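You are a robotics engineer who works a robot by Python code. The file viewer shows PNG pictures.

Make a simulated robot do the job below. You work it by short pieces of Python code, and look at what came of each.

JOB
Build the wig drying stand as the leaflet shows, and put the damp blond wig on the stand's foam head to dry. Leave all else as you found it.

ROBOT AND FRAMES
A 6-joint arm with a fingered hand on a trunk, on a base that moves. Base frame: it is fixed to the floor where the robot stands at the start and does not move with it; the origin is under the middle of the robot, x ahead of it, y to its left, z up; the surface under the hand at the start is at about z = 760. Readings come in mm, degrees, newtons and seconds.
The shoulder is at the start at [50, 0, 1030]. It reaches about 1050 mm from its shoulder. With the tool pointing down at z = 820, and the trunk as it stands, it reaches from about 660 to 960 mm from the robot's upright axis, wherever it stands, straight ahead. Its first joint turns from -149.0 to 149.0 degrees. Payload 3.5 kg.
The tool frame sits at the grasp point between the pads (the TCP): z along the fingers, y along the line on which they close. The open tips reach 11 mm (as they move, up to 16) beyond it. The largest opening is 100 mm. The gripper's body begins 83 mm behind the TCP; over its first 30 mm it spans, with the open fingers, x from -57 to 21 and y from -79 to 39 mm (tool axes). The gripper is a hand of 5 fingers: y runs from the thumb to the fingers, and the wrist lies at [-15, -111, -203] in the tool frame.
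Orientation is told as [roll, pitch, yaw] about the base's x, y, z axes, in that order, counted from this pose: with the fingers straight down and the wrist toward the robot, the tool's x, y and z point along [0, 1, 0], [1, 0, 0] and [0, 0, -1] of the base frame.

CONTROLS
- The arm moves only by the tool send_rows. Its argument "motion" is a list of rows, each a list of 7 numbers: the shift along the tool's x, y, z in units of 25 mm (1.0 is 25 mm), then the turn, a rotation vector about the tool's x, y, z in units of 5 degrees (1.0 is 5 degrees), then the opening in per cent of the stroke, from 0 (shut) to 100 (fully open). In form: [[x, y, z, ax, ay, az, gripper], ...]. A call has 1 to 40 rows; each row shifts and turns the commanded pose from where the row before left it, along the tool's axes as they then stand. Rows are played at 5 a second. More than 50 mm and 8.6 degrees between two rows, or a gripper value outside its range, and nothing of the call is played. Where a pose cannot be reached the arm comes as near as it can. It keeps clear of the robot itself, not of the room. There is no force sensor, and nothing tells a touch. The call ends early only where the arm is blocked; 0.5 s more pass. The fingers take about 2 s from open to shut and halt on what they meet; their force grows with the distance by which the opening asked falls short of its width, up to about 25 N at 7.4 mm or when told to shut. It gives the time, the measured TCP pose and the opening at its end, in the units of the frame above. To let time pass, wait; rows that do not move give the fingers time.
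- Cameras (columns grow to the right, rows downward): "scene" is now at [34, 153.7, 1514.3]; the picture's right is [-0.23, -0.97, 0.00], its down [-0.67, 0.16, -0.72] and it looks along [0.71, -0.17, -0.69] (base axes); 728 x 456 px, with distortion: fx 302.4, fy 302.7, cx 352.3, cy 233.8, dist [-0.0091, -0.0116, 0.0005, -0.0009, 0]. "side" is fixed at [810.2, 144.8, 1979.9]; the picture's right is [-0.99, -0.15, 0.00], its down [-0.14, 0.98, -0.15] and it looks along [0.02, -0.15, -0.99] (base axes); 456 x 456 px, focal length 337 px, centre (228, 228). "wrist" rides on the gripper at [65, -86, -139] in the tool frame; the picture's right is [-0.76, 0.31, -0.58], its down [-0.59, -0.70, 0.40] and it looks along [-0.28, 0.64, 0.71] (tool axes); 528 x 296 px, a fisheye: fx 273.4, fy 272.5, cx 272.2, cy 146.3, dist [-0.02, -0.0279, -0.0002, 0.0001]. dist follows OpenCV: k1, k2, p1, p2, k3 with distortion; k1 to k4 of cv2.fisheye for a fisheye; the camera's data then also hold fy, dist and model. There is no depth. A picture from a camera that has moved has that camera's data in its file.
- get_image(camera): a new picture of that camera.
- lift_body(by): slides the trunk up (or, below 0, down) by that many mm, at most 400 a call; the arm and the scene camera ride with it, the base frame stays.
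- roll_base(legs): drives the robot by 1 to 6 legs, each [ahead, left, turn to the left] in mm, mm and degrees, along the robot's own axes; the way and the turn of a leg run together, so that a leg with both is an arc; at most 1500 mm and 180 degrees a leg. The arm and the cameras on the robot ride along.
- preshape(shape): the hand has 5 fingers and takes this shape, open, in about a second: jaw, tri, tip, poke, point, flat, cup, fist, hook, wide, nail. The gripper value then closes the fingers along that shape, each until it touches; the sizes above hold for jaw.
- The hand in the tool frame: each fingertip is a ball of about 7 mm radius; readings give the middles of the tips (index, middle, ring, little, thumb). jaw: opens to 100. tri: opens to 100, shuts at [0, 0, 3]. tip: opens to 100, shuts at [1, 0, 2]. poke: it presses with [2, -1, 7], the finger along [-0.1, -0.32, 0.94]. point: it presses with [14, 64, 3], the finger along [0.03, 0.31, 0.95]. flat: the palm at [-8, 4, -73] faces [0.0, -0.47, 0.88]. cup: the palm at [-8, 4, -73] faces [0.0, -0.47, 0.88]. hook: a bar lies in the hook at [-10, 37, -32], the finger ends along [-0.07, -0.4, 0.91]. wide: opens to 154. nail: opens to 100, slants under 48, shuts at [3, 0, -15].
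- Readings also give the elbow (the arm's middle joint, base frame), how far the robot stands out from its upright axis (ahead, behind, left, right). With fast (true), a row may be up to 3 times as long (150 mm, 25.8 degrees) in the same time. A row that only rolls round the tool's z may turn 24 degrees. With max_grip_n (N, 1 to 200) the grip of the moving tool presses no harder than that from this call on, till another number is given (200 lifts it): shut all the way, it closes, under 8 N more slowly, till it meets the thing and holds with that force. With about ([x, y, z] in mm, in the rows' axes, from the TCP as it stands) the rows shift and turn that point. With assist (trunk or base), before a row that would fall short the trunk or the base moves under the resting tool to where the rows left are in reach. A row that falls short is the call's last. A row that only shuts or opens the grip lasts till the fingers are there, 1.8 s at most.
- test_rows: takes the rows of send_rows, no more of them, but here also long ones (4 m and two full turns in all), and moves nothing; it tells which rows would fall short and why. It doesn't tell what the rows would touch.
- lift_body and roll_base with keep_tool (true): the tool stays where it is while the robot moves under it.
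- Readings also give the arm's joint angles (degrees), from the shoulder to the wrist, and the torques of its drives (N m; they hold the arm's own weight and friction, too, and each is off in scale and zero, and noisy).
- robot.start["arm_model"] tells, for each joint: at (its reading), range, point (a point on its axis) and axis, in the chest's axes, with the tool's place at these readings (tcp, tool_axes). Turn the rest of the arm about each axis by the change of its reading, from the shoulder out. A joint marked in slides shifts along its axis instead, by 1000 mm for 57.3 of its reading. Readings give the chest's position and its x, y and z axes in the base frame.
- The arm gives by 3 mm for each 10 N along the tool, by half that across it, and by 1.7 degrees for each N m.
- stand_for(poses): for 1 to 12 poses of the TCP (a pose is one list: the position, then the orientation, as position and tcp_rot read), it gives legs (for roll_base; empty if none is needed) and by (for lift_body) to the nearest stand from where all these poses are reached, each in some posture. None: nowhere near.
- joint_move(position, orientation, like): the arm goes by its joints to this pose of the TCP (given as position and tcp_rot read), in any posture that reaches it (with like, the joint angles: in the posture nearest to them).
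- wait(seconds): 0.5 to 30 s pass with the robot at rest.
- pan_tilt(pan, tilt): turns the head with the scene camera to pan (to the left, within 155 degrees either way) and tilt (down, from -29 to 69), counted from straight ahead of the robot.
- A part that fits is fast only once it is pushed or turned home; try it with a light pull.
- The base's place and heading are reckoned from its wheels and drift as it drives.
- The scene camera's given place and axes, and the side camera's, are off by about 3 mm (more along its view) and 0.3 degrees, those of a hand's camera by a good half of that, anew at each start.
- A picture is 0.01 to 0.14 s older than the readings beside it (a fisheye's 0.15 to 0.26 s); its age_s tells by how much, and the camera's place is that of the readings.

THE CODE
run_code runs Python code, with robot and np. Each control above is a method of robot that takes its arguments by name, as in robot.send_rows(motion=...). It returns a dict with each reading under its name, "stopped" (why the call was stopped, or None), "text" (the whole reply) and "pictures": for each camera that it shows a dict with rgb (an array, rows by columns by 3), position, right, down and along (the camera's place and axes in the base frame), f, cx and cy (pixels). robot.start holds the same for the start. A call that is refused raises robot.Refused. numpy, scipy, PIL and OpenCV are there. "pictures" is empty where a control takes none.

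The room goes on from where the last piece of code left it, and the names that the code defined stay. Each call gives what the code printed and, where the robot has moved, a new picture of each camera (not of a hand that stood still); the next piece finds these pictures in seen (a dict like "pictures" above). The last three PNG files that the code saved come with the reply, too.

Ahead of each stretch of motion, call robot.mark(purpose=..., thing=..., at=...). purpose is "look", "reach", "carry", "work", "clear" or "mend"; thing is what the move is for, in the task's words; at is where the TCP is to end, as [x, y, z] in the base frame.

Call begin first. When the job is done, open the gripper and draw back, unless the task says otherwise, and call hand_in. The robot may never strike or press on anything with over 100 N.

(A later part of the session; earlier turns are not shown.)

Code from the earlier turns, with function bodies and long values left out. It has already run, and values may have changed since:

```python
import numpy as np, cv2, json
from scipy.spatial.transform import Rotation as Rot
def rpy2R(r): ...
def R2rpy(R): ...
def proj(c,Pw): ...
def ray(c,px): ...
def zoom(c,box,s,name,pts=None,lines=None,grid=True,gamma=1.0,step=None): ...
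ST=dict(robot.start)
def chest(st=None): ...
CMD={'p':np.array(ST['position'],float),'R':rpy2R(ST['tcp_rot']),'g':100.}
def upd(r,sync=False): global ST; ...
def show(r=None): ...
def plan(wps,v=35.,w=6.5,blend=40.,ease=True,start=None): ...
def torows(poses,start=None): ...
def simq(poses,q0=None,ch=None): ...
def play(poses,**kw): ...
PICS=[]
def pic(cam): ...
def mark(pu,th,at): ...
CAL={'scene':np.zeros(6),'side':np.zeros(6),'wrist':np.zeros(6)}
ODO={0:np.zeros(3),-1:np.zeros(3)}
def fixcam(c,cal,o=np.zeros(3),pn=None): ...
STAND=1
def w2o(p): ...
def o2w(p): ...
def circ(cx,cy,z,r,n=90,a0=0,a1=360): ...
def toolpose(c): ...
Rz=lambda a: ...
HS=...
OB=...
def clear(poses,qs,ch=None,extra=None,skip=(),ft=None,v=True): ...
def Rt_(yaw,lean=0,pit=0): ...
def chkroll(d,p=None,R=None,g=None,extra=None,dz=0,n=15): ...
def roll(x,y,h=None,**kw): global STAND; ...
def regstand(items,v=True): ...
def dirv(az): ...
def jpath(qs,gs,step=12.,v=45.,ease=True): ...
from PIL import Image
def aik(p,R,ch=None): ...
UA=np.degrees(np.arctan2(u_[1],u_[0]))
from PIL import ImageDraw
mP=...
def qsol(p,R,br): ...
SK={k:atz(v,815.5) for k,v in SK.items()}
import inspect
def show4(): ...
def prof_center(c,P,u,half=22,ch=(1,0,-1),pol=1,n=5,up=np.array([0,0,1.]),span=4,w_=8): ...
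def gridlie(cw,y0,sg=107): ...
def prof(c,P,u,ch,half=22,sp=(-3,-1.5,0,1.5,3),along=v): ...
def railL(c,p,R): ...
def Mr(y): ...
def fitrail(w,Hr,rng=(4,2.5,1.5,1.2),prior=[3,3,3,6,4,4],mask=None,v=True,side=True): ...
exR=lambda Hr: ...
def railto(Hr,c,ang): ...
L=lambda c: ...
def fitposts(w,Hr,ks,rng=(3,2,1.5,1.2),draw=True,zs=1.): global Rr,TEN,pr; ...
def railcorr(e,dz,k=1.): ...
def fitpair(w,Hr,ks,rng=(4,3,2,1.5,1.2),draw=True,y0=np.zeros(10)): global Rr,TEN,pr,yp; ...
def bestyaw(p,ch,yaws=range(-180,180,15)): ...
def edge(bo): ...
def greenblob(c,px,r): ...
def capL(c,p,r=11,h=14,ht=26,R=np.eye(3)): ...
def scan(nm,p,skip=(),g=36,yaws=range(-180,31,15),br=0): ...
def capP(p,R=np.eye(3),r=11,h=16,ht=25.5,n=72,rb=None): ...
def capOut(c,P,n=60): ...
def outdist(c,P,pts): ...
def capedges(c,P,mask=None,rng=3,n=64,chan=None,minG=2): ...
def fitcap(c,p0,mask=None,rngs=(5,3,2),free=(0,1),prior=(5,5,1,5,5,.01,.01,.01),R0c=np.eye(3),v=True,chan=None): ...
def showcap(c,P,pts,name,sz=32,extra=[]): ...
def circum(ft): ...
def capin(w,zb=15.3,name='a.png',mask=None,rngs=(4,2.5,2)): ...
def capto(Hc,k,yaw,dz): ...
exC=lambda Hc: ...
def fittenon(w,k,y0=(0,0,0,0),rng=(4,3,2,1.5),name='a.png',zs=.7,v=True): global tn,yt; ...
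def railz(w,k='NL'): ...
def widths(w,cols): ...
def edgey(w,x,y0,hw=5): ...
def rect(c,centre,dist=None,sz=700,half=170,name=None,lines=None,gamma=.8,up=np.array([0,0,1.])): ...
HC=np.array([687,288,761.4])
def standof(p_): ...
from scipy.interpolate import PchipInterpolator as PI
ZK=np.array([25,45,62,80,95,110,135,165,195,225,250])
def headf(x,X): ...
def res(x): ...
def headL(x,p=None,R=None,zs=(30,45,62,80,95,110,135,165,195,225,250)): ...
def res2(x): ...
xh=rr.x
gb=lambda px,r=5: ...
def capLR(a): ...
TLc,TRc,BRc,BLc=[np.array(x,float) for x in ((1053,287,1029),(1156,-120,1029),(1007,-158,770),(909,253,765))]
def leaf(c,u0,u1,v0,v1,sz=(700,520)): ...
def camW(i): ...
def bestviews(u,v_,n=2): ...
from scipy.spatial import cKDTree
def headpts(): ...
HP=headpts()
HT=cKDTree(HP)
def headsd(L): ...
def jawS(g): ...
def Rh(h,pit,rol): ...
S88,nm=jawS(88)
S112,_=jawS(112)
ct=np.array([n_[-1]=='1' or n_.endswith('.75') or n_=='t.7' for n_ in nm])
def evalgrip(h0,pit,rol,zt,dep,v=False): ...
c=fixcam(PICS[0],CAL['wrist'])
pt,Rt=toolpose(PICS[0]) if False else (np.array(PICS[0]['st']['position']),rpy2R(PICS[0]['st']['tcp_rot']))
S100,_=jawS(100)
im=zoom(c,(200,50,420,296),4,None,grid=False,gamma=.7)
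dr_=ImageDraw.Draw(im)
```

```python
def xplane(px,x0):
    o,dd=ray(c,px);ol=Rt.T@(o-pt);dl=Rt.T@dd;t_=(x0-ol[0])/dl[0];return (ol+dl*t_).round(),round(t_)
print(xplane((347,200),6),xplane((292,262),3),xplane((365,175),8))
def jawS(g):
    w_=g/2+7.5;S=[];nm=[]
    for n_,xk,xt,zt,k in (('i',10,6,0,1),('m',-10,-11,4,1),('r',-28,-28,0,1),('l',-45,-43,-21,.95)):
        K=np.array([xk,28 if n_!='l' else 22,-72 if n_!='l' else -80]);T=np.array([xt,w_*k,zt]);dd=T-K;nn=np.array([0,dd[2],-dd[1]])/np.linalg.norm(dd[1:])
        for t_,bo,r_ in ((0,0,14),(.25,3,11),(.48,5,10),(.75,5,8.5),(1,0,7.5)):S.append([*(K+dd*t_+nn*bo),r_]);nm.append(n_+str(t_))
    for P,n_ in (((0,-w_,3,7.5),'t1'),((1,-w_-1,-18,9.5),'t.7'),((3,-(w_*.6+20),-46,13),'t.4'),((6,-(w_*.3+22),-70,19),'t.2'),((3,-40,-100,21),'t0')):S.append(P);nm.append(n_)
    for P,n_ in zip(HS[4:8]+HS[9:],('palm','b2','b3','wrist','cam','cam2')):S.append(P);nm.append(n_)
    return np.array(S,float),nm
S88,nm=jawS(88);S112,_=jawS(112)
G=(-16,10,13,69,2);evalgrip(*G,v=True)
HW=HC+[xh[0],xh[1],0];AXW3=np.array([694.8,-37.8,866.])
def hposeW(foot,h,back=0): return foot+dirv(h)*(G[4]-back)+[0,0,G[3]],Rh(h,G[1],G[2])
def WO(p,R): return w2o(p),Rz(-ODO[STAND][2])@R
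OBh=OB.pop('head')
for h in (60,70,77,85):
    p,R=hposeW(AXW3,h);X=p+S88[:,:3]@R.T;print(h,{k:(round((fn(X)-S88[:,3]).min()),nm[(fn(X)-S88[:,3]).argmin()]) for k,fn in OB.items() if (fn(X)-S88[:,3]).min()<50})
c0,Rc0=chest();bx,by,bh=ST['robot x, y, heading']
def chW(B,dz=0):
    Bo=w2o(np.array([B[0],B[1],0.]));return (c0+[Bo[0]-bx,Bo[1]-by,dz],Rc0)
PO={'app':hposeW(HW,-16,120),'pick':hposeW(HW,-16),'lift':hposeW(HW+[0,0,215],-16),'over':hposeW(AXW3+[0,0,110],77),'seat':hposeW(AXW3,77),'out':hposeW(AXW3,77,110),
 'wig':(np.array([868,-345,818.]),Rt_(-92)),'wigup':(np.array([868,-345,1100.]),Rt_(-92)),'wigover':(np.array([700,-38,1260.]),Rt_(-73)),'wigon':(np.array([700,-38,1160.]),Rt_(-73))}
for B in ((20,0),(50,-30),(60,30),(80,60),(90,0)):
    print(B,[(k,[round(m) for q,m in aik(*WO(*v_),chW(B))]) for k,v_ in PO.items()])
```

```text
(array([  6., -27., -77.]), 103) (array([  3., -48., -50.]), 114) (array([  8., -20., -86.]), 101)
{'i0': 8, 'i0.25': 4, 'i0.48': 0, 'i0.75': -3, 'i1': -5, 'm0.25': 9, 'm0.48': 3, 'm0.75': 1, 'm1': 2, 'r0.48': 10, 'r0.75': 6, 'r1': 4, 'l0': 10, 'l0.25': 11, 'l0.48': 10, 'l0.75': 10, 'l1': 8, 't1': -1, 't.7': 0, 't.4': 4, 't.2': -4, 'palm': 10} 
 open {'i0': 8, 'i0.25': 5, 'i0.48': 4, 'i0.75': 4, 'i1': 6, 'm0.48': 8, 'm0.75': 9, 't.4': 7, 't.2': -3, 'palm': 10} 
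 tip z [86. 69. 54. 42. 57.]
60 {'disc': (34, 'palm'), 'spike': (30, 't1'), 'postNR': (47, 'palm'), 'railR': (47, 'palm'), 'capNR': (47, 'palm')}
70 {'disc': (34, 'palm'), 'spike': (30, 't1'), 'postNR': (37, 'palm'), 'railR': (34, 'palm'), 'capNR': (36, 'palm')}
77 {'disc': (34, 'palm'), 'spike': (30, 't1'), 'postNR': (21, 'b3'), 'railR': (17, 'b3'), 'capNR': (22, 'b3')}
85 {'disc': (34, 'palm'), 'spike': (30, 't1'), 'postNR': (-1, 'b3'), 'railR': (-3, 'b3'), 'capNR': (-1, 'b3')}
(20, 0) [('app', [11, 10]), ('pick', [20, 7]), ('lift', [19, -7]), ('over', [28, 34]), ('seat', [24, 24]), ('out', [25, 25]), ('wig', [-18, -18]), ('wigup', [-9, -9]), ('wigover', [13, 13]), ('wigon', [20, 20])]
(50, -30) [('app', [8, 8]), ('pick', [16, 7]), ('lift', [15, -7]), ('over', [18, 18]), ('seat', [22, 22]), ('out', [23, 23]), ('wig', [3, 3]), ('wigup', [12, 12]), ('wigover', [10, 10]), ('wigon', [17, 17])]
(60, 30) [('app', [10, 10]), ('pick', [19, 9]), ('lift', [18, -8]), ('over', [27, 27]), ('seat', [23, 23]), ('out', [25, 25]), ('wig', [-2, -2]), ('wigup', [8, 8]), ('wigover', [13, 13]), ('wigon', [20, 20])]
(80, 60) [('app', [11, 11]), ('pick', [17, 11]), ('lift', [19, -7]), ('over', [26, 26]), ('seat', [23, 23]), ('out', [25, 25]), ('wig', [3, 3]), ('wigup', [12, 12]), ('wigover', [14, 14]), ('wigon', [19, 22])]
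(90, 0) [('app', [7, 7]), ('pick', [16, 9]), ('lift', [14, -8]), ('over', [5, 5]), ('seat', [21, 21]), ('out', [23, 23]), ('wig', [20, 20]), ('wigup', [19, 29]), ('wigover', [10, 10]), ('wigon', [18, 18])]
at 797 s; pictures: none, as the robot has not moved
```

```python
src=inspect.getsource(jawS).replace("((6,-(w_*.3+22),-70,19),'t.2'),((3,-40,-100,21),'t0')","((5,-(w_*.4+18),-62,15),'t.3'),((6,-28,-78,16),'t.2'),((3,-35,-100,20),'t0')");exec(src)
S88,nm=jawS(88);S112,_=jawS(112);ct=np.array([n_[-1]=='1' or n_.endswith('.75') or n_=='t.7' or n_.endswith('.48') for n_ in nm])
for h0 in (-8,-12,-16):
    res_=[(min(e[0],e[2]),pit,rol,zt,dep,e) for pit in (7,9,11) for rol in (9,12,15) for zt in (64,66,68,70) for dep in (0,3) for e in [evalgrip(h0,pit,rol,zt,dep)]]
    res_.sort(key=lambda a:-a[0]);print(h0,[(float(round(a[0],1)),*a[1:5],a[5][1],a[5][3]) for a in res_[:5]])
G=(-13,9,12,67,1);evalgrip(*G,v=True)
PO={'app':hposeW(HW,-13,120),'pick':hposeW(HW,-13),'lift':hposeW(HW+[0,0,215],-13),'mid':hposeW((HW+AXW3)/2+[0,0,170],30),'over':hposeW(AXW3+[0,0,110],76),'seat':hposeW(AXW3,76),'out':hposeW(AXW3,76,110),
 'wig':(np.array([868,-345,818.]),Rt_(-92)),'wigup':(np.array([868,-345,1100.]),Rt_(-92)),'wigover':(np.array([700,-38,1260.]),Rt_(-73)),'wigon':(np.array([700,-38,1160.]),Rt_(-73))}
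B=(78,20)
for k,v_ in PO.items():print(k,[(np.round(q[[0,1,3,4,5,6]]).tolist(),round(m)) for q,m in aik(*WO(*v_),chW(B))])
print(ST['joint angles'])
```

```text
-8 [(4.3, 7, 12, 68, 0, 't.3', 'palm'), (4.1, 9, 12, 66, 0, 't.3', 'i0.75'), (4.0, 9, 12, 64, 0, 'l0', 'l0'), (3.8, 11, 12, 64, 0, 't.3', 'i0.75'), (3.7, 9, 15, 66, 0, 'wrist', 'i0.75')]
-12 [(4.3, 9, 15, 66, 0, 't.3', 'i0.75'), (4.0, 11, 15, 64, 0, 't.3', 'i0.75'), (4.0, 9, 12, 64, 0, 'l0', 'l0'), (3.4, 7, 12, 68, 0, 't.3', 'l0'), (3.3, 9, 15, 68, 0, 't.3', 'i0.75')]
-16 [(4.2, 9, 15, 66, 0, 't.3', 'i0.75'), (4.0, 9, 12, 64, 0, 'l0', 'l0'), (3.9, 11, 15, 64, 0, 't.3', 'i0.75'), (3.1, 9, 15, 64, 0, 'wrist', 'palm'), (2.9, 9, 15, 66, 3, 't.3', 'i0.48')]
{'i0': 11, 'i0.25': 6, 'i0.48': 1, 'i0.75': -3, 'i1': -5, 'm0.25': 11, 'm0.48': 5, 'm0.75': 2, 'm1': 2, 'r0.48': 9, 'r0.75': 5, 'r1': 3, 'l0': 6, 'l0.25': 7, 'l0.48': 7, 'l0.75': 6, 'l1': 4, 't1': -1, 't.7': 0, 't.4': 6, 't.3': 2, 't.2': 6, 'palm': 7, 'wrist': 11} 
 open {'i0.25': 8, 'i0.48': 5, 'i0.75': 5, 'i1': 7, 'm0.48': 9, 'm0.75': 10, 'l0': 6, 'l0.25': 8, 'l0.48': 8, 'l0.75': 10, 'l1': 9, 't.4': 9, 't.3': 3, 't.2': 6, 'palm': 7} 
 tip z [83. 66. 51. 39. 56.]
app [([-59.0, 53.0, 9.0, 101.0, 104.0, 23.0], 11), ([-59.0, 53.0, 9.0, -79.0, -104.0, -157.0], 11)]
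pick [([-48.0, 56.0, 12.0, 94.0, 95.0, 19.0], 18), ([-48.0, 56.0, 12.0, -86.0, -95.0, -161.0], 11)]
lift [([-48.0, 73.0, 6.0, 92.0, 96.0, 2.0], 19), ([-48.0, 73.0, 6.0, -88.0, -96.0, -178.0], -6)]
mid [([-16.0, 65.0, -6.0, 43.0, 33.0, 37.0], -56), ([-16.0, 65.0, -6.0, -137.0, -33.0, -143.0], -56)]
over [([29.0, 70.0, 1.0, -83.0, 70.0, 144.0], 15), ([29.0, 70.0, 1.0, 97.0, -70.0, -36.0], 15)]
seat [([29.0, 59.0, 4.0, -79.0, 72.0, 133.0], 21), ([29.0, 59.0, 4.0, 101.0, -72.0, -47.0], 21)]
out [([41.0, 61.0, 6.0, -86.0, 82.0, 136.0], 23), ([41.0, 61.0, 6.0, 94.0, -82.0, -44.0], 23)]
wig [([19.0, 76.0, 18.0, 142.0, 69.0, -95.0], 10), ([19.0, 76.0, 18.0, -38.0, -69.0, 85.0], 10)]
wigup [([19.0, 97.0, 17.0, 145.0, 85.0, -108.0], 19), ([19.0, 97.0, 17.0, -35.0, -85.0, 72.0], 19)]
wigover [([-5.0, 116.0, 6.0, 143.0, 103.0, -115.0], 12), ([-5.0, 116.0, 6.0, -37.0, -103.0, 65.0], 12)]
wigon [([-5.0, 106.0, 4.0, 144.0, 96.0, -109.0], 19), ([-5.0, 106.0, 4.0, -36.0, -96.0, 71.0], 19)]
[-37.6, 82.0, 0.0, 4.1, 145.1, 94.2, -70.3]
at 797 s; pictures: none, as the robot has not moved
```

```python
G=(-13,9,13.5,66.5,0)
def headOB(X):return headsd((X-HW)@Rz(xh[2]))
OB['head']=headOB
Bo=w2o(np.array([B[0],B[1],0.]));dB=Bo[:2]-[bx,by];print(dB)
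pa,Ra=WO(*hposeW(HW+[0,0,262],-13,135));prel=pa-[dB[0],dB[1],0]
print(prel,[(np.round(q),round(m)) for q,m in aik(prel,Ra)])
p0,R0_=CMD['p'].copy(),CMD['R'].copy()
Q=[qsol(p0,R0_,0),qsol(p0+[0,0,50],R0_,0),[-48,89,0,4.5,130,100,-45],qsol(prel,Ra,0)]
ps,qs=jpath(Q,[36,40,70,100],step=10,v=45);b=clear(ps,qs)
print(len(ps),robot.test_rows(motion=torows(ps))['text'][:160])
for (p,R,g),q in zip(ps,qs):print(p.round(),R2rpy(R).round(),np.round(q))
chkroll(dB,prel,Ra,154,n=30)
```

```text
[-244.1  394.1]
[ 780.2  -58.2 1089.9] [(array([-61.,  76.,   0.,   3.,  94., 109.,  -2.]), 6), (array([ -61.,   76.,    0.,    3.,  -86., -109.,  178.]), -6)]
clear {'postFR': (21, 0, 11), 'railR': (32, 0, 11), 'capFR': (9, 0, 11)}
11 every row is in reach
fingertips at the last pose, as now bent (base frame): [[782.0, -81.0, 1103.0], [779.0, -85.0, 1087.0], [737.0, -39.0, 1071.0], [727.0, -4
[ 841. -121.  955.] [ -0.   0. -68.] [-38.  85.   0.   4. 145.  97. -72.]
[ 842. -121.  982.] [  0.  -0. -68.] [-38.  87.   0.   4. 145.  99. -73.]
[ 845. -105.  998.] [  6.  -3. -71.] [-40.  88.   0.   4. 141.  99. -67.]
[ 848.  -77. 1021.] [ 17.  -6. -76.] [-45.  89.   0.   4. 135. 100. -55.]
[ 846.  -58. 1043.] [ 28.  -7. -81.] [-48.  89.   0.   4. 129. 100. -44.]
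[ 842.  -49. 1059.] [ 38.  -9. -85.] [-51.  88.   0.   4. 123. 101. -35.]
[ 833.  -45. 1071.] [ 47. -10. -89.] [-54.  87.   0.   4. 117. 102. -27.]
[ 820.  -46. 1078.] [ 57. -11. -93.] [-56.  84.   0.   4. 111. 104. -19.]
[ 804.  -50. 1084.] [ 67. -12. -95.] [-59.  81.   0.   3. 103. 106. -11.]
[ 789.  -55. 1088.] [ 76. -13. -97.] [-60.  78.   0.   3.  98. 108.  -5.]
[ 780.  -58. 1090.] [ 81. -13. -98.] [-61.  76.   0.   3.  94. 109.  -2.]
roll clear {'head': (34, np.float64(0.66), 11)}
at 797 s; pictures: scene, wrist, side
```

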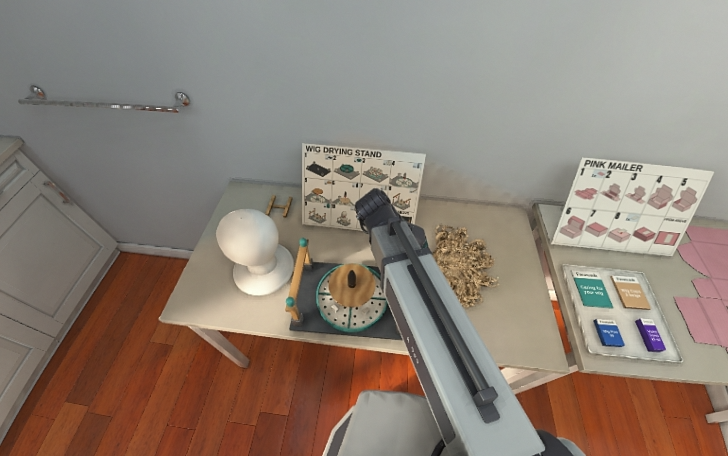

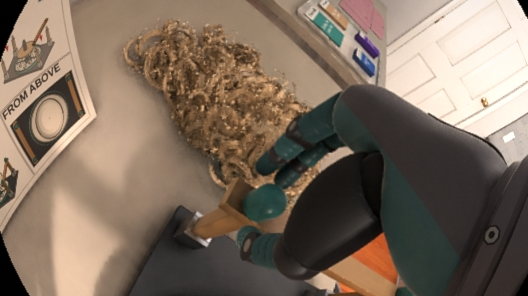

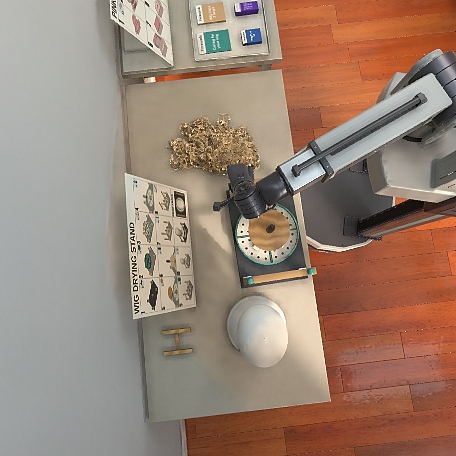

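```python
import inspect
qs,e=simq(ps);print(e.round(1));print(qs.round(0));clear(ps,qs)
print(prel,Ra.round(2))
print([p[2] for p in ps])
chkroll(dB,ps[-1][0],ps[-1][1],36)
t=robot.test_rows(motion=torows(ps),fast=True) if False else None
```

```text
[0. 0. 0. 0. 0. 0. 0. 0. 0. 0. 0.]
[[-38.  85.   0.   4. 145.  97. -72.]
 [-38.  87.   0.   4. 145.  99. -73.]
 [-40.  88.   0.   4. 141.  99. -67.]
 [-45.  89.   0.   4. 135. 100. -55.]
 [-48.  89.   0.   4. 129. 100. -44.]
 [-51.  88.   0.   4. 123. 101. -35.]
 [-54.  87.   0.   4. 117. 102. -27.]
 [-56.  84.   0.   4. 111. 104. -19.]
 [-59.  81.   0.   3. 103. 106. -11.]
 [-60.  78.   0.   3.  98. 108.  -5.]
 [-61.  76.   0.   3.  94. 109.  -2.]]
clear {'postFR': (21, 0, 11), 'railR': (32, 0, 11), 'capFR': (9, 0, 11)}
[ 780.2  -58.2 1089.9] [[ 0.2 -0.1  1. ]
 [ 0.2 -1.  -0.2]
 [ 1.   0.2 -0.2]]
[37.6097203751337, 41.318077691515846, 51.319170438905, 61.320263186294156, 70.73644471410448, 76.31045524475124, 81.88446577539801, 87.45847630604477, 93.03248683669153, 97.49169526120896, 100.0]
roll clear {'head': (65, np.float64(0.79), 11)}
at 797 s; pictures: none, as the robot has not moved
```

```python
mark('clear','cap',ps[-1][0])
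r=play(ps,fast=True)
print(ST['stands out'])
c=pic('scene');cs=pic('side')
Bo=np.array([bx+dB[0],by+dB[1]]);print(o2w(np.r_[Bo,0]),edge(Bo),edge([bx,by]))
```

```text
t 800.1 stop None pos [ 780.3  -58.1 1090.6] rot [80.7, -13.3, -97.7] w 99.9 | err [0.3 0.  0.3] [ 0.   0.  -0.2] q [-60.8, 76.2, 0.0, 2.7, 94.2, 109.0, -1.6] base [319.6, -381.7, 2.9] chz 1208.5
[501.0, 331.0, 506.0, 310.0]
[78. 20.  0.] 441.7553361178381 330.82471169507687
at 800 s; pictures: scene, wrist, side
```

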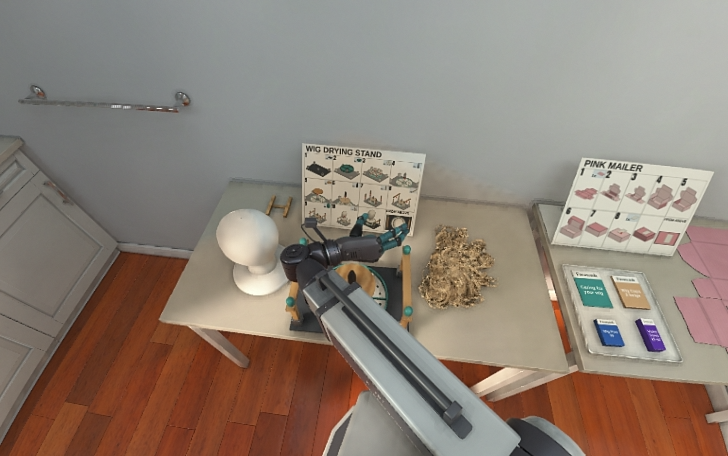

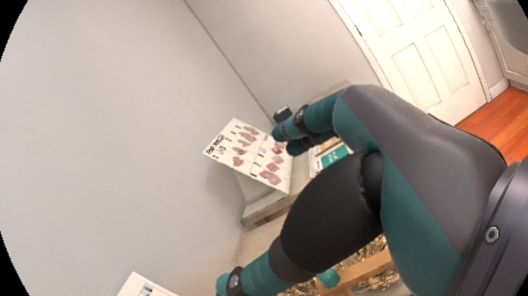

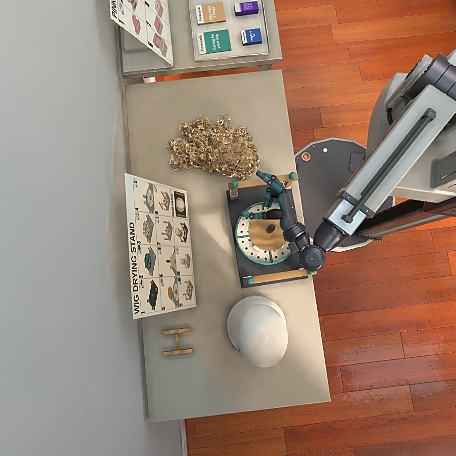

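```python
mark('reach','foam head',np.array(ST['position'])+np.r_[dB,0])
r=roll(bx+dB[0]*.99,by+dB[1]*.99)
print(STAND,ODO[STAND])
```

```text
t 803.7 stop None pos [ 544.8  348.7 1090.9] rot [80.8, -13.2, -97.3] w 99.9 | err [0. 0. 0.] [0. 0. 0.] q [-60.7, 76.2, 0.0, 2.7, 94.2, 108.9, -1.6] base [87.1, 19.0, 3.2] chz 1208.5
cmd [ 545.   349.9 1090.8] [ 80.8 -13.2 -97.2] shift [ 0.2  1.2 -0.1] meas-cmd [-0.2 -1.2  0.1] [-0.  -0.  -0.1]
8 [  0.8 -28.7  -3.3]
at 804 s; pictures: scene, wrist, side
```

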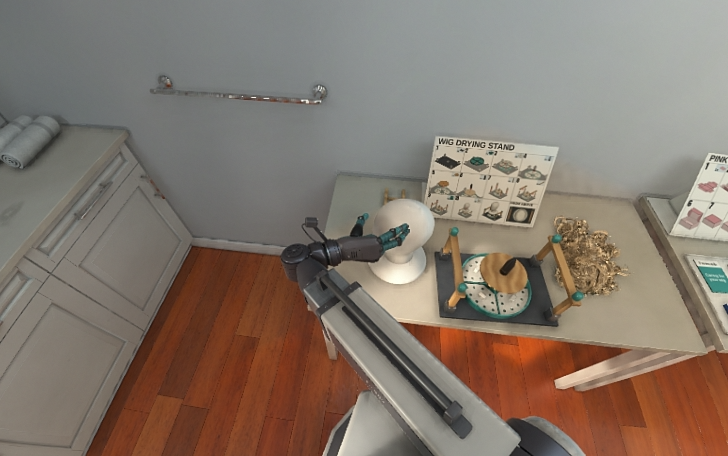

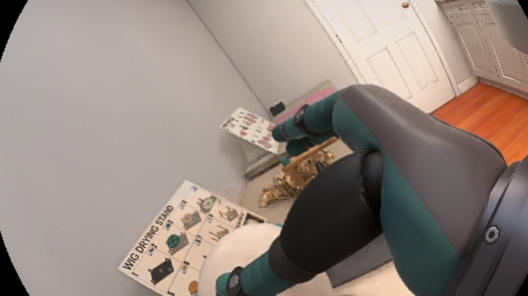

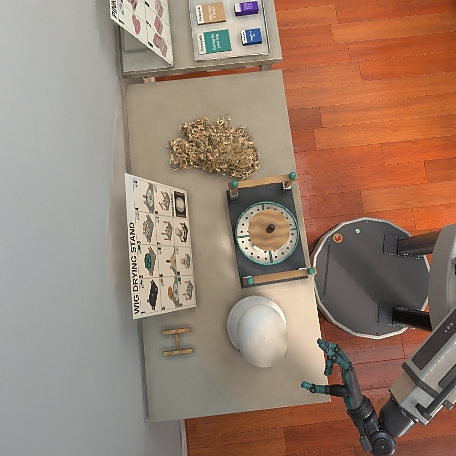

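```python
c=pic('scene');cs=pic('side');cw=pic('wrist');iS=len(PICS)-3;print(iS)
cW=fixcam(c,CAL['scene'],ODO[STAND])
caps={k:np.array([*SK[k][:2],931.]) for k in SK};print(SK)
for k,P in caps.items():print(k,proj(cW,[P])[0].round(1))
zoom(cW,(340,170,620,340),4,'a.png',pts=list(caps.values())+[np.array([*AXW3[:2],942])],lines=headL(xh))
```

```text
313
{'FL': array([740.1, 139.6, 815.5]), 'FR': array([ 830. , -157.3,  815.5]), 'NL': array([557.5,  83.7, 815.5]), 'NR': array([ 648.4, -213. ,  815.5])}
FL [455.9 231.5]
FR [558.5 239.4]
NL [463.6 288. ]
NR [579.8 297.2]
at 804 s; pictures: a.png
```

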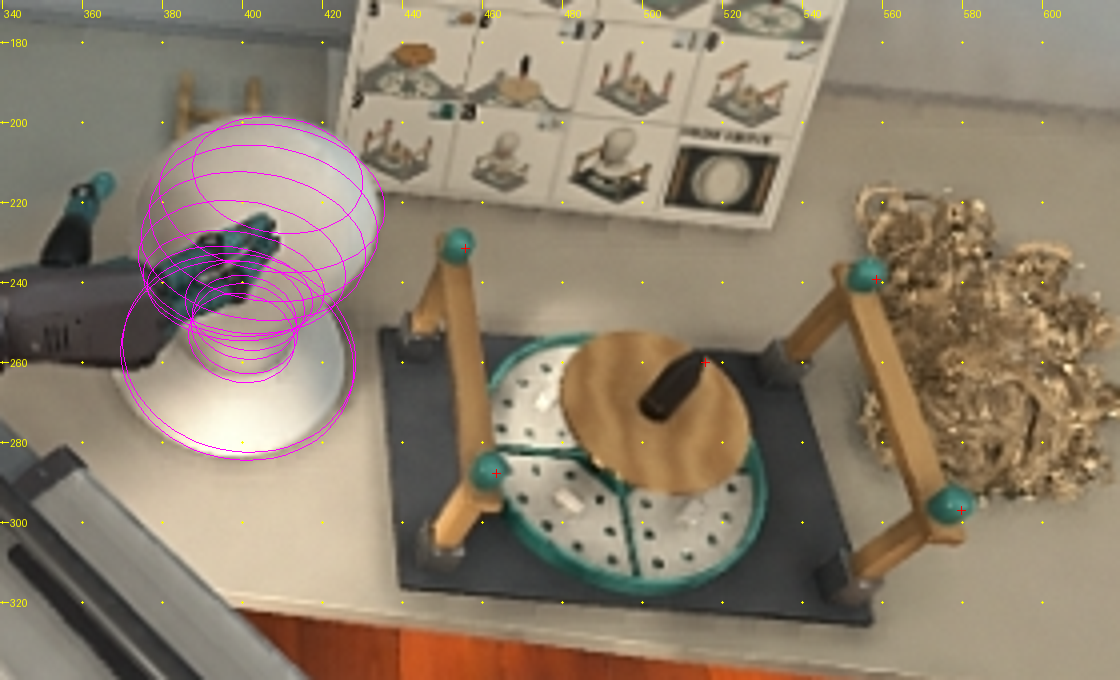

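```python
items=[]
for k,P in caps.items():
    px=proj(cW,[P])[0]+[-1.8,-.8];b=greenblob(c,px,6);print(k,np.round(b,2));items.append((c,P,b))
o=regstand(items);ODO[STAND]=o
cW=fixcam(c,CAL['scene'],ODO[STAND])
zoom(cW,(340,170,620,340),4,'a.png',pts=list(caps.values())+[np.array([*AXW3[:2],942])],lines=headL(xh)+[AXW3+circ(0,0,0,69.5,60)])
zoom(cW,(420,175,550,232),9,'b.png',grid=False)
```

```text
FL [454.3 230.7]
FR [556.5 238. ]
NL [462.1 287.1]
NR [577.9 295.7]
odo [-1.37, -33.76, -3.66] [-0.   0.   0.   0.1  0.  -0.  -0.  -0.1]
at 804 s; pictures: a.png, b.png
```

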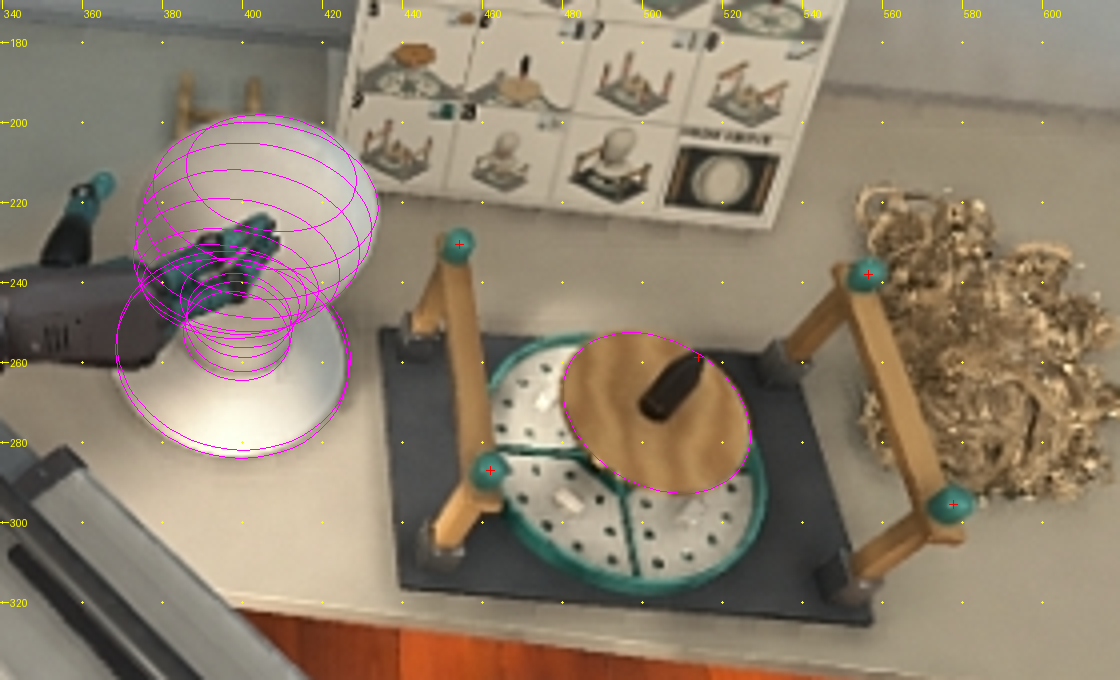

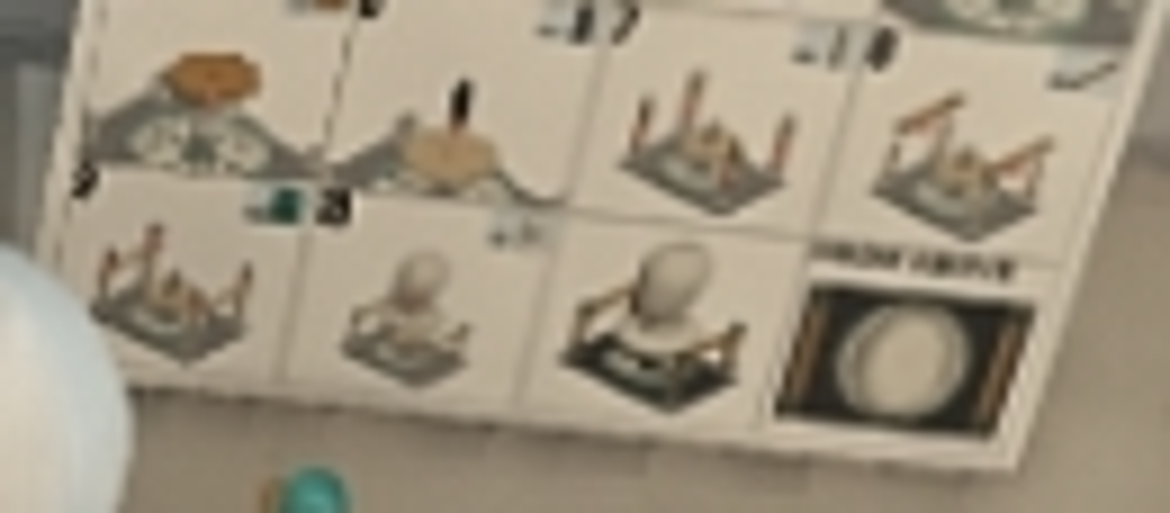

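```python
UO=UA-ODO[STAND][2];print(UO,HW,G,xh[:4])
print(nm,S112.round(0))
for b in (140,125,100,60,30,0):
    p,R=WO(*hposeW(HW,G[0],b));print(b,p.round(1),R2rpy(R).round(1),[ (q.round(0).tolist(),round(m)) for q,m in aik(p,R)])
print(evalgrip(*G,v=True))
print(CMD['p'],R2rpy(CMD['R']),o2w(CMD['p']))
```

```text
20.68588912574041 [688.1 285.8 761.4] (-13, 9, 13.5, 66.5, 0) [  1.1  -2.2 104.1 278.3]
['i0', 'i0.25', 'i0.48', 'i0.75', 'i1', 'm0', 'm0.25', 'm0.48', 'm0.75', 'm1', 'r0', 'r0.25', 'r0.48', 'r0.75', 'r1', 'l0', 'l0.25', 'l0.48', 'l0.75', 'l1', 't1', 't.7', 't.4', 't.3', 't.2', 't0', 'palm', 'b2', 'b3', 'wrist', 'cam', 'cam2'] [[  10.   28.  -72.   14.]
 [   9.   40.  -55.   11.]
 [   8.   50.  -40.   10.]
 [   7.   59.  -20.    8.]
 [   6.   64.    0.    8.]
 [ -10.   28.  -72.   14.]
 [ -10.   40.  -54.   11.]
 [ -10.   50.  -38.   10.]
 [ -11.   59.  -17.    8.]
 [ -11.   64.    4.    8.]
 [ -28.   28.  -72.   14.]
 [ -28.   40.  -55.   11.]
 [ -28.   50.  -40.   10.]
 [ -28.   59.  -20.    8.]
 [ -28.   64.    0.    8.]
 [ -45.   22.  -80.   14.]
 [ -44.   34.  -67.   11.]
 [ -44.   45.  -54.   10.]
 [ -44.   55.  -38.    8.]
 [ -43.   60.  -21.    8.]
 [   0.  -64.    3.    8.]
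 [   1.  -64.  -18.   10.]
 [   3.  -58.  -46.   13.]
 [   5.  -43.  -62.   15.]
 [   6.  -28.  -78.   16.]
 [   3.  -35. -100.   20.]
 [ -18.  -15. -100.   38.]
 [ -15.  -45. -120.   36.]
 [ -15.  -72. -151.   37.]
 [ -15. -111. -203.   50.]
 [  66.  -86. -139.   19.]
 [  35.  -92. -160.   20.]]
140 [531.  340.9 827.9] [ 80.7 -13.3 -97.2] [([-62.0, 52.0, 0.0, 9.0, 102.0, 107.0, 23.0], 8), ([-62.0, 52.0, 0.0, 9.0, -78.0, -107.0, -157.0], 8)]
125 [545.8 338.5 827.9] [ 80.7 -13.3 -97.2] [([-60.0, 52.0, 0.0, 9.0, 101.0, 105.0, 23.0], 10), ([-60.0, 52.0, 0.0, 9.0, -79.0, -105.0, -157.0], 10)]
100 [570.4 334.4 827.9] [ 80.7 -13.3 -97.2] [([-58.0, 53.0, 0.0, 9.0, 99.0, 103.0, 22.0], 12), ([-58.0, 53.0, 0.0, 9.0, -81.0, -103.0, -158.0], 12)]
60 [609.9 327.9 827.9] [ 80.7 -13.3 -97.2] [([-54.0, 53.0, 0.0, 10.0, 97.0, 100.0, 21.0], 15), ([-54.0, 53.0, 0.0, 10.0, -83.0, -100.0, -159.0], 13)]
30 [639.5 323.1 827.9] [ 80.7 -13.3 -97.2] [([-51.0, 54.0, 0.0, 11.0, 95.0, 98.0, 20.0], 16), ([-51.0, 54.0, 0.0, 11.0, -85.0, -98.0, -160.0], 12)]
0 [669.1 318.2 827.9] [ 80.7 -13.3 -97.2] [([-48.0, 55.0, 0.0, 11.0, 93.0, 96.0, 19.0], 17), ([-48.0, 55.0, 0.0, 11.0, -87.0, -96.0, -161.0], 11)]
{'i0': 11, 'i0.25': 6, 'i0.48': 1, 'i0.75': -3, 'i1': -5, 'm0.25': 11, 'm0.48': 5, 'm0.75': 2, 'm1': 2, 'r0.48': 10, 'r0.75': 6, 'r1': 4, 'l0': 7, 'l0.25': 8, 'l0.48': 8, 'l0.75': 8, 'l1': 6, 't1': -2, 't.7': 1, 't.4': 8, 't.3': 3, 't.2': 8, 'palm': 6, 'wrist': 8} 
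 open {'i0.25': 8, 'i0.48': 6, 'i0.75': 5, 'i1': 6, 'm0.48': 9, 'm0.75': 10, 'l0': 7, 'l0.25': 9, 'l0.48': 10, 't1': 10, 't.3': 5, 't.2': 8, 'palm': 6} 
 tip z [84. 67. 51. 40. 54.]
(np.float64(3.3911875026139313), 't.3', np.float64(5.012472986724287), 't.3', np.float64(-5.020672705126289))
[ 545.   349.9 1090.8] [ 80.8 -13.2 -97.2] [ 566.3  325.3 1090.8]
at 804 s; pictures: none, as the robot has not moved
```

```python
pG,RG_=WO(*hposeW(HW,G[0],0))
mark('reach','foam head',pG)
r=robot.preshape(shape='wide');upd(r);show(r);CMD['g']=100;print(r['fingertips'])
p1,R1=WO(*hposeW(HW,G[0],128));p1=p1+[0,0,18]
ps=plan([(p1,R1,72)],v=40);qs,e=simq(ps);print(e.max(),qs[[0,-1]].round(0))
for i,(p,R,g) in enumerate(ps):
    X=o2w(p+S112[:,:3]@R.T);d=OB['head'](X)-S112[:,3];print(i,round(d.min()),nm[d.argmin()],round((X[:,2]-S112[:,3]).min()-761.3),end=' | ')
clear(ps,qs)
```

```text
t 804.6 stop None pos [ 546.1  349.1 1089.7] rot [80.8, -13.1, -97.3] w 151.8 | err [ 1.1 -0.8 -1.1] [ 0.1 -0.  -0.1] q [-60.8, 76.2, 0.0, 2.7, 94.1, 109.0, -1.6] base [87.3, 18.7, 3.2] chz 1208.5
[[6.5, 83.0, -19.0], [-10.9, 82.2, -15.0], [-28.9, 78.5, -15.6], [-46.7, 68.4, -32.1], [-0.8, -84.1, -13.8]]
6.891713254384835e-12 [[-61.  74.   0.   3.  95. 109.   0.]
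 [-61.  54.   0.   8. 101. 106.  22.]]
0 87 t1 255 | 1 70 t1 224 | 2 56 t1 187 | 3 50 t1 149 | 4 49 t1 111 | 5 53 t1 74 | 6 62 t1 43 | 7 61 t1 26 | clear {'table': (31, 7, 7), 'head': (44, 4, 11)}
at 805 s; pictures: scene, wrist, side
```

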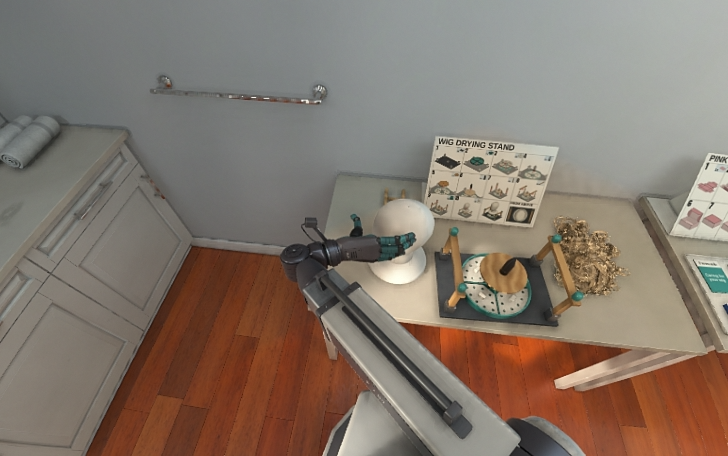

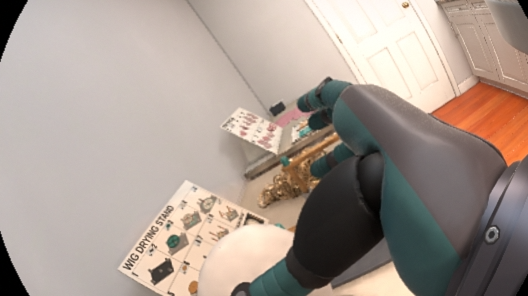

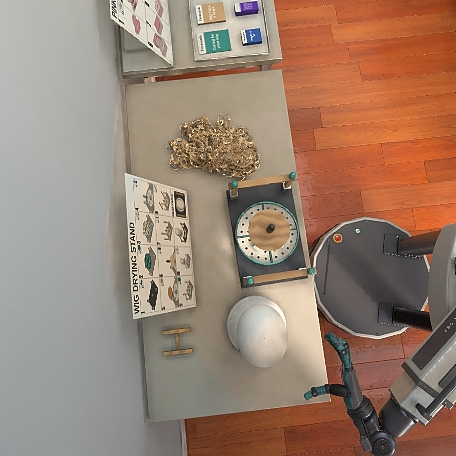

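```python
r=play(ps);print(r['fingertips'],r['joint torques'])
c=pic('scene');cs=pic('side');cw=pic('wrist');iA=len(PICS)-3
def cW_(c):return fixcam(c,CAL[c['cam']],ODO[STAND] if c['cam']!='side' else np.zeros(3))
zoom(cW_(cw),(0,0,528,296),2.2,'a.png',lines=headL(xh),grid=False)
zoom(cW_(c),(260,180,480,340),5,'b.png',lines=headL(xh),grid=False)
```

```text
t 807.4 stop None pos [542.7 336.8 848.3] rot [80.8, -13.1, -97.3] w 111.0 | err [-0.1 -2.2  2.4] [ 0.2 -0.1 -0.1] q [-60.5, 53.7, 0.0, 8.1, 101.1, 105.7, 21.7] base [87.3, 18.7, 3.2] chz 1208.5
[[6.2, 60.8, -3.8], [-10.9, 62.2, 1.4], [-27.2, 62.8, -3.3], [-43.5, 59.8, -24.5], [0.3, -63.3, 0.5]] [0.64, 13.01, -0.92, -15.39, -1.01, 0.86, -0.13]
at 807 s; pictures: scene, wrist, side, a.png, b.png
```

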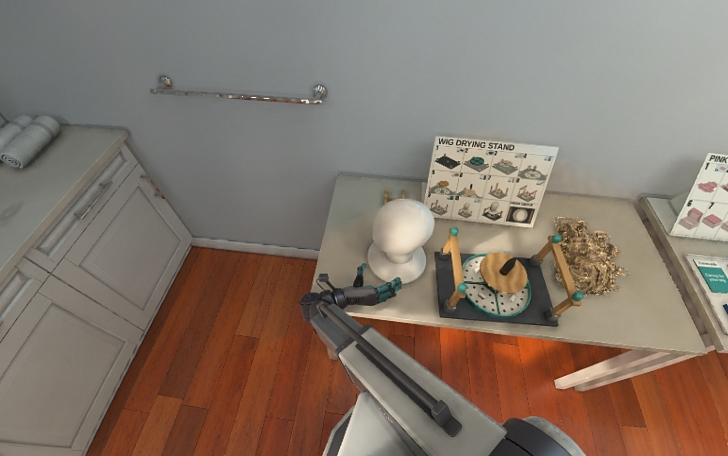

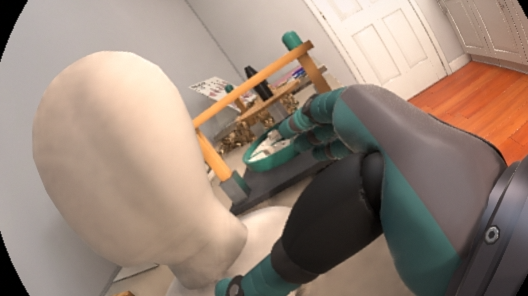

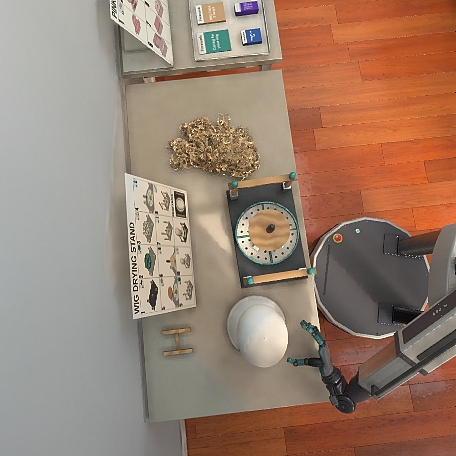

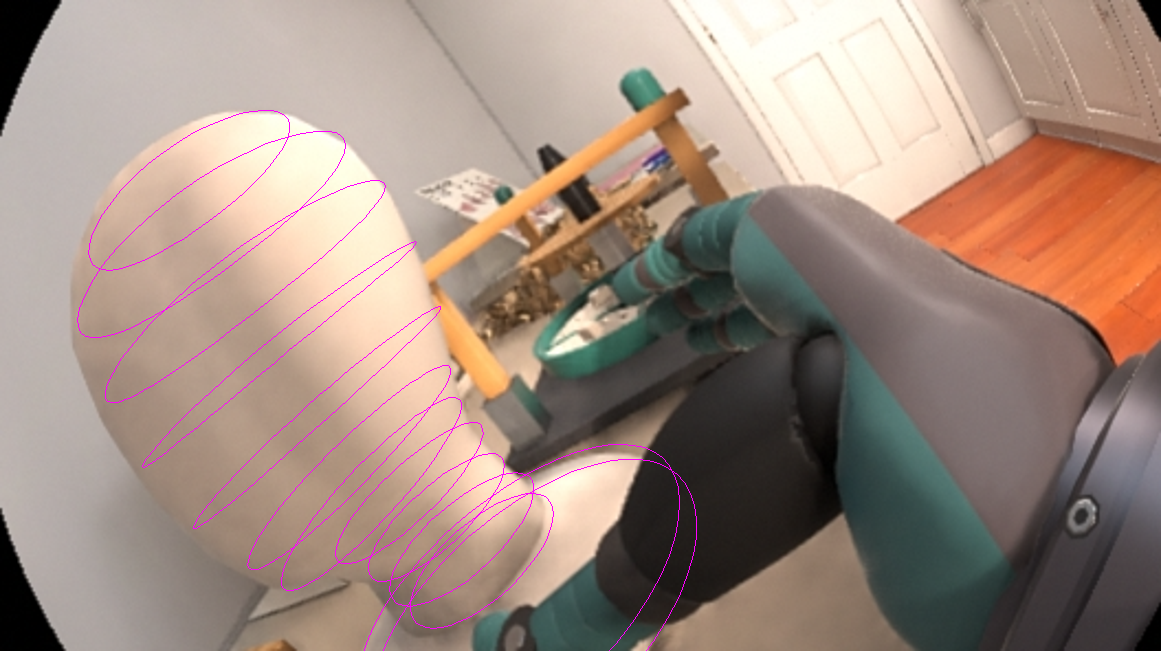

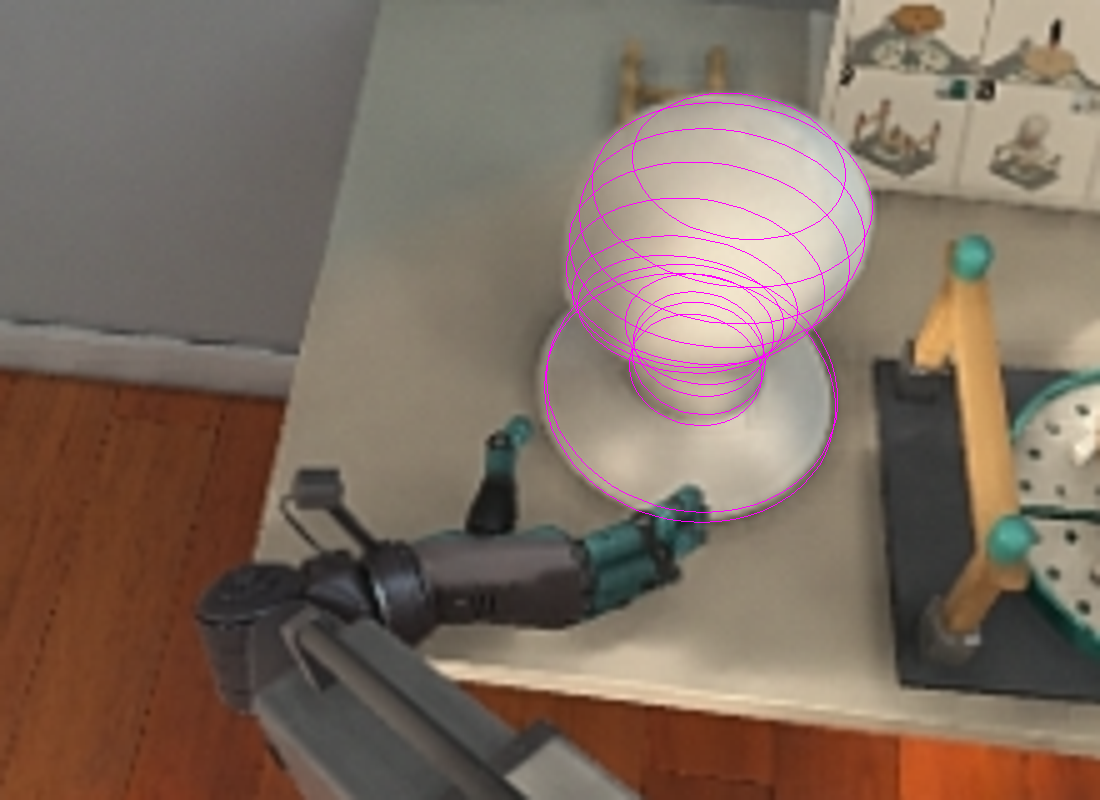

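```python
cwW=cW_(cw);cW=cW_(c);csW=cW_(cs)
rect(cwW,HW+[0,0,70],sz=900,half=130,name='a.png',gamma=1.0)
rect(cwW,HW+[0,0,70],sz=900,half=130,name='b.png',lines=headL(xh),gamma=1.0)
rect(cW,HW+[0,0,40],sz=900,half=130,name='c.png',lines=headL(xh,zs=(30,45)),gamma=1.3)
print(cwW['position'],HW)
```

```text
[459.5 436.9 912.7] [688.1 285.8 761.4]
at 807 s; pictures: a.png, b.png, c.png
```

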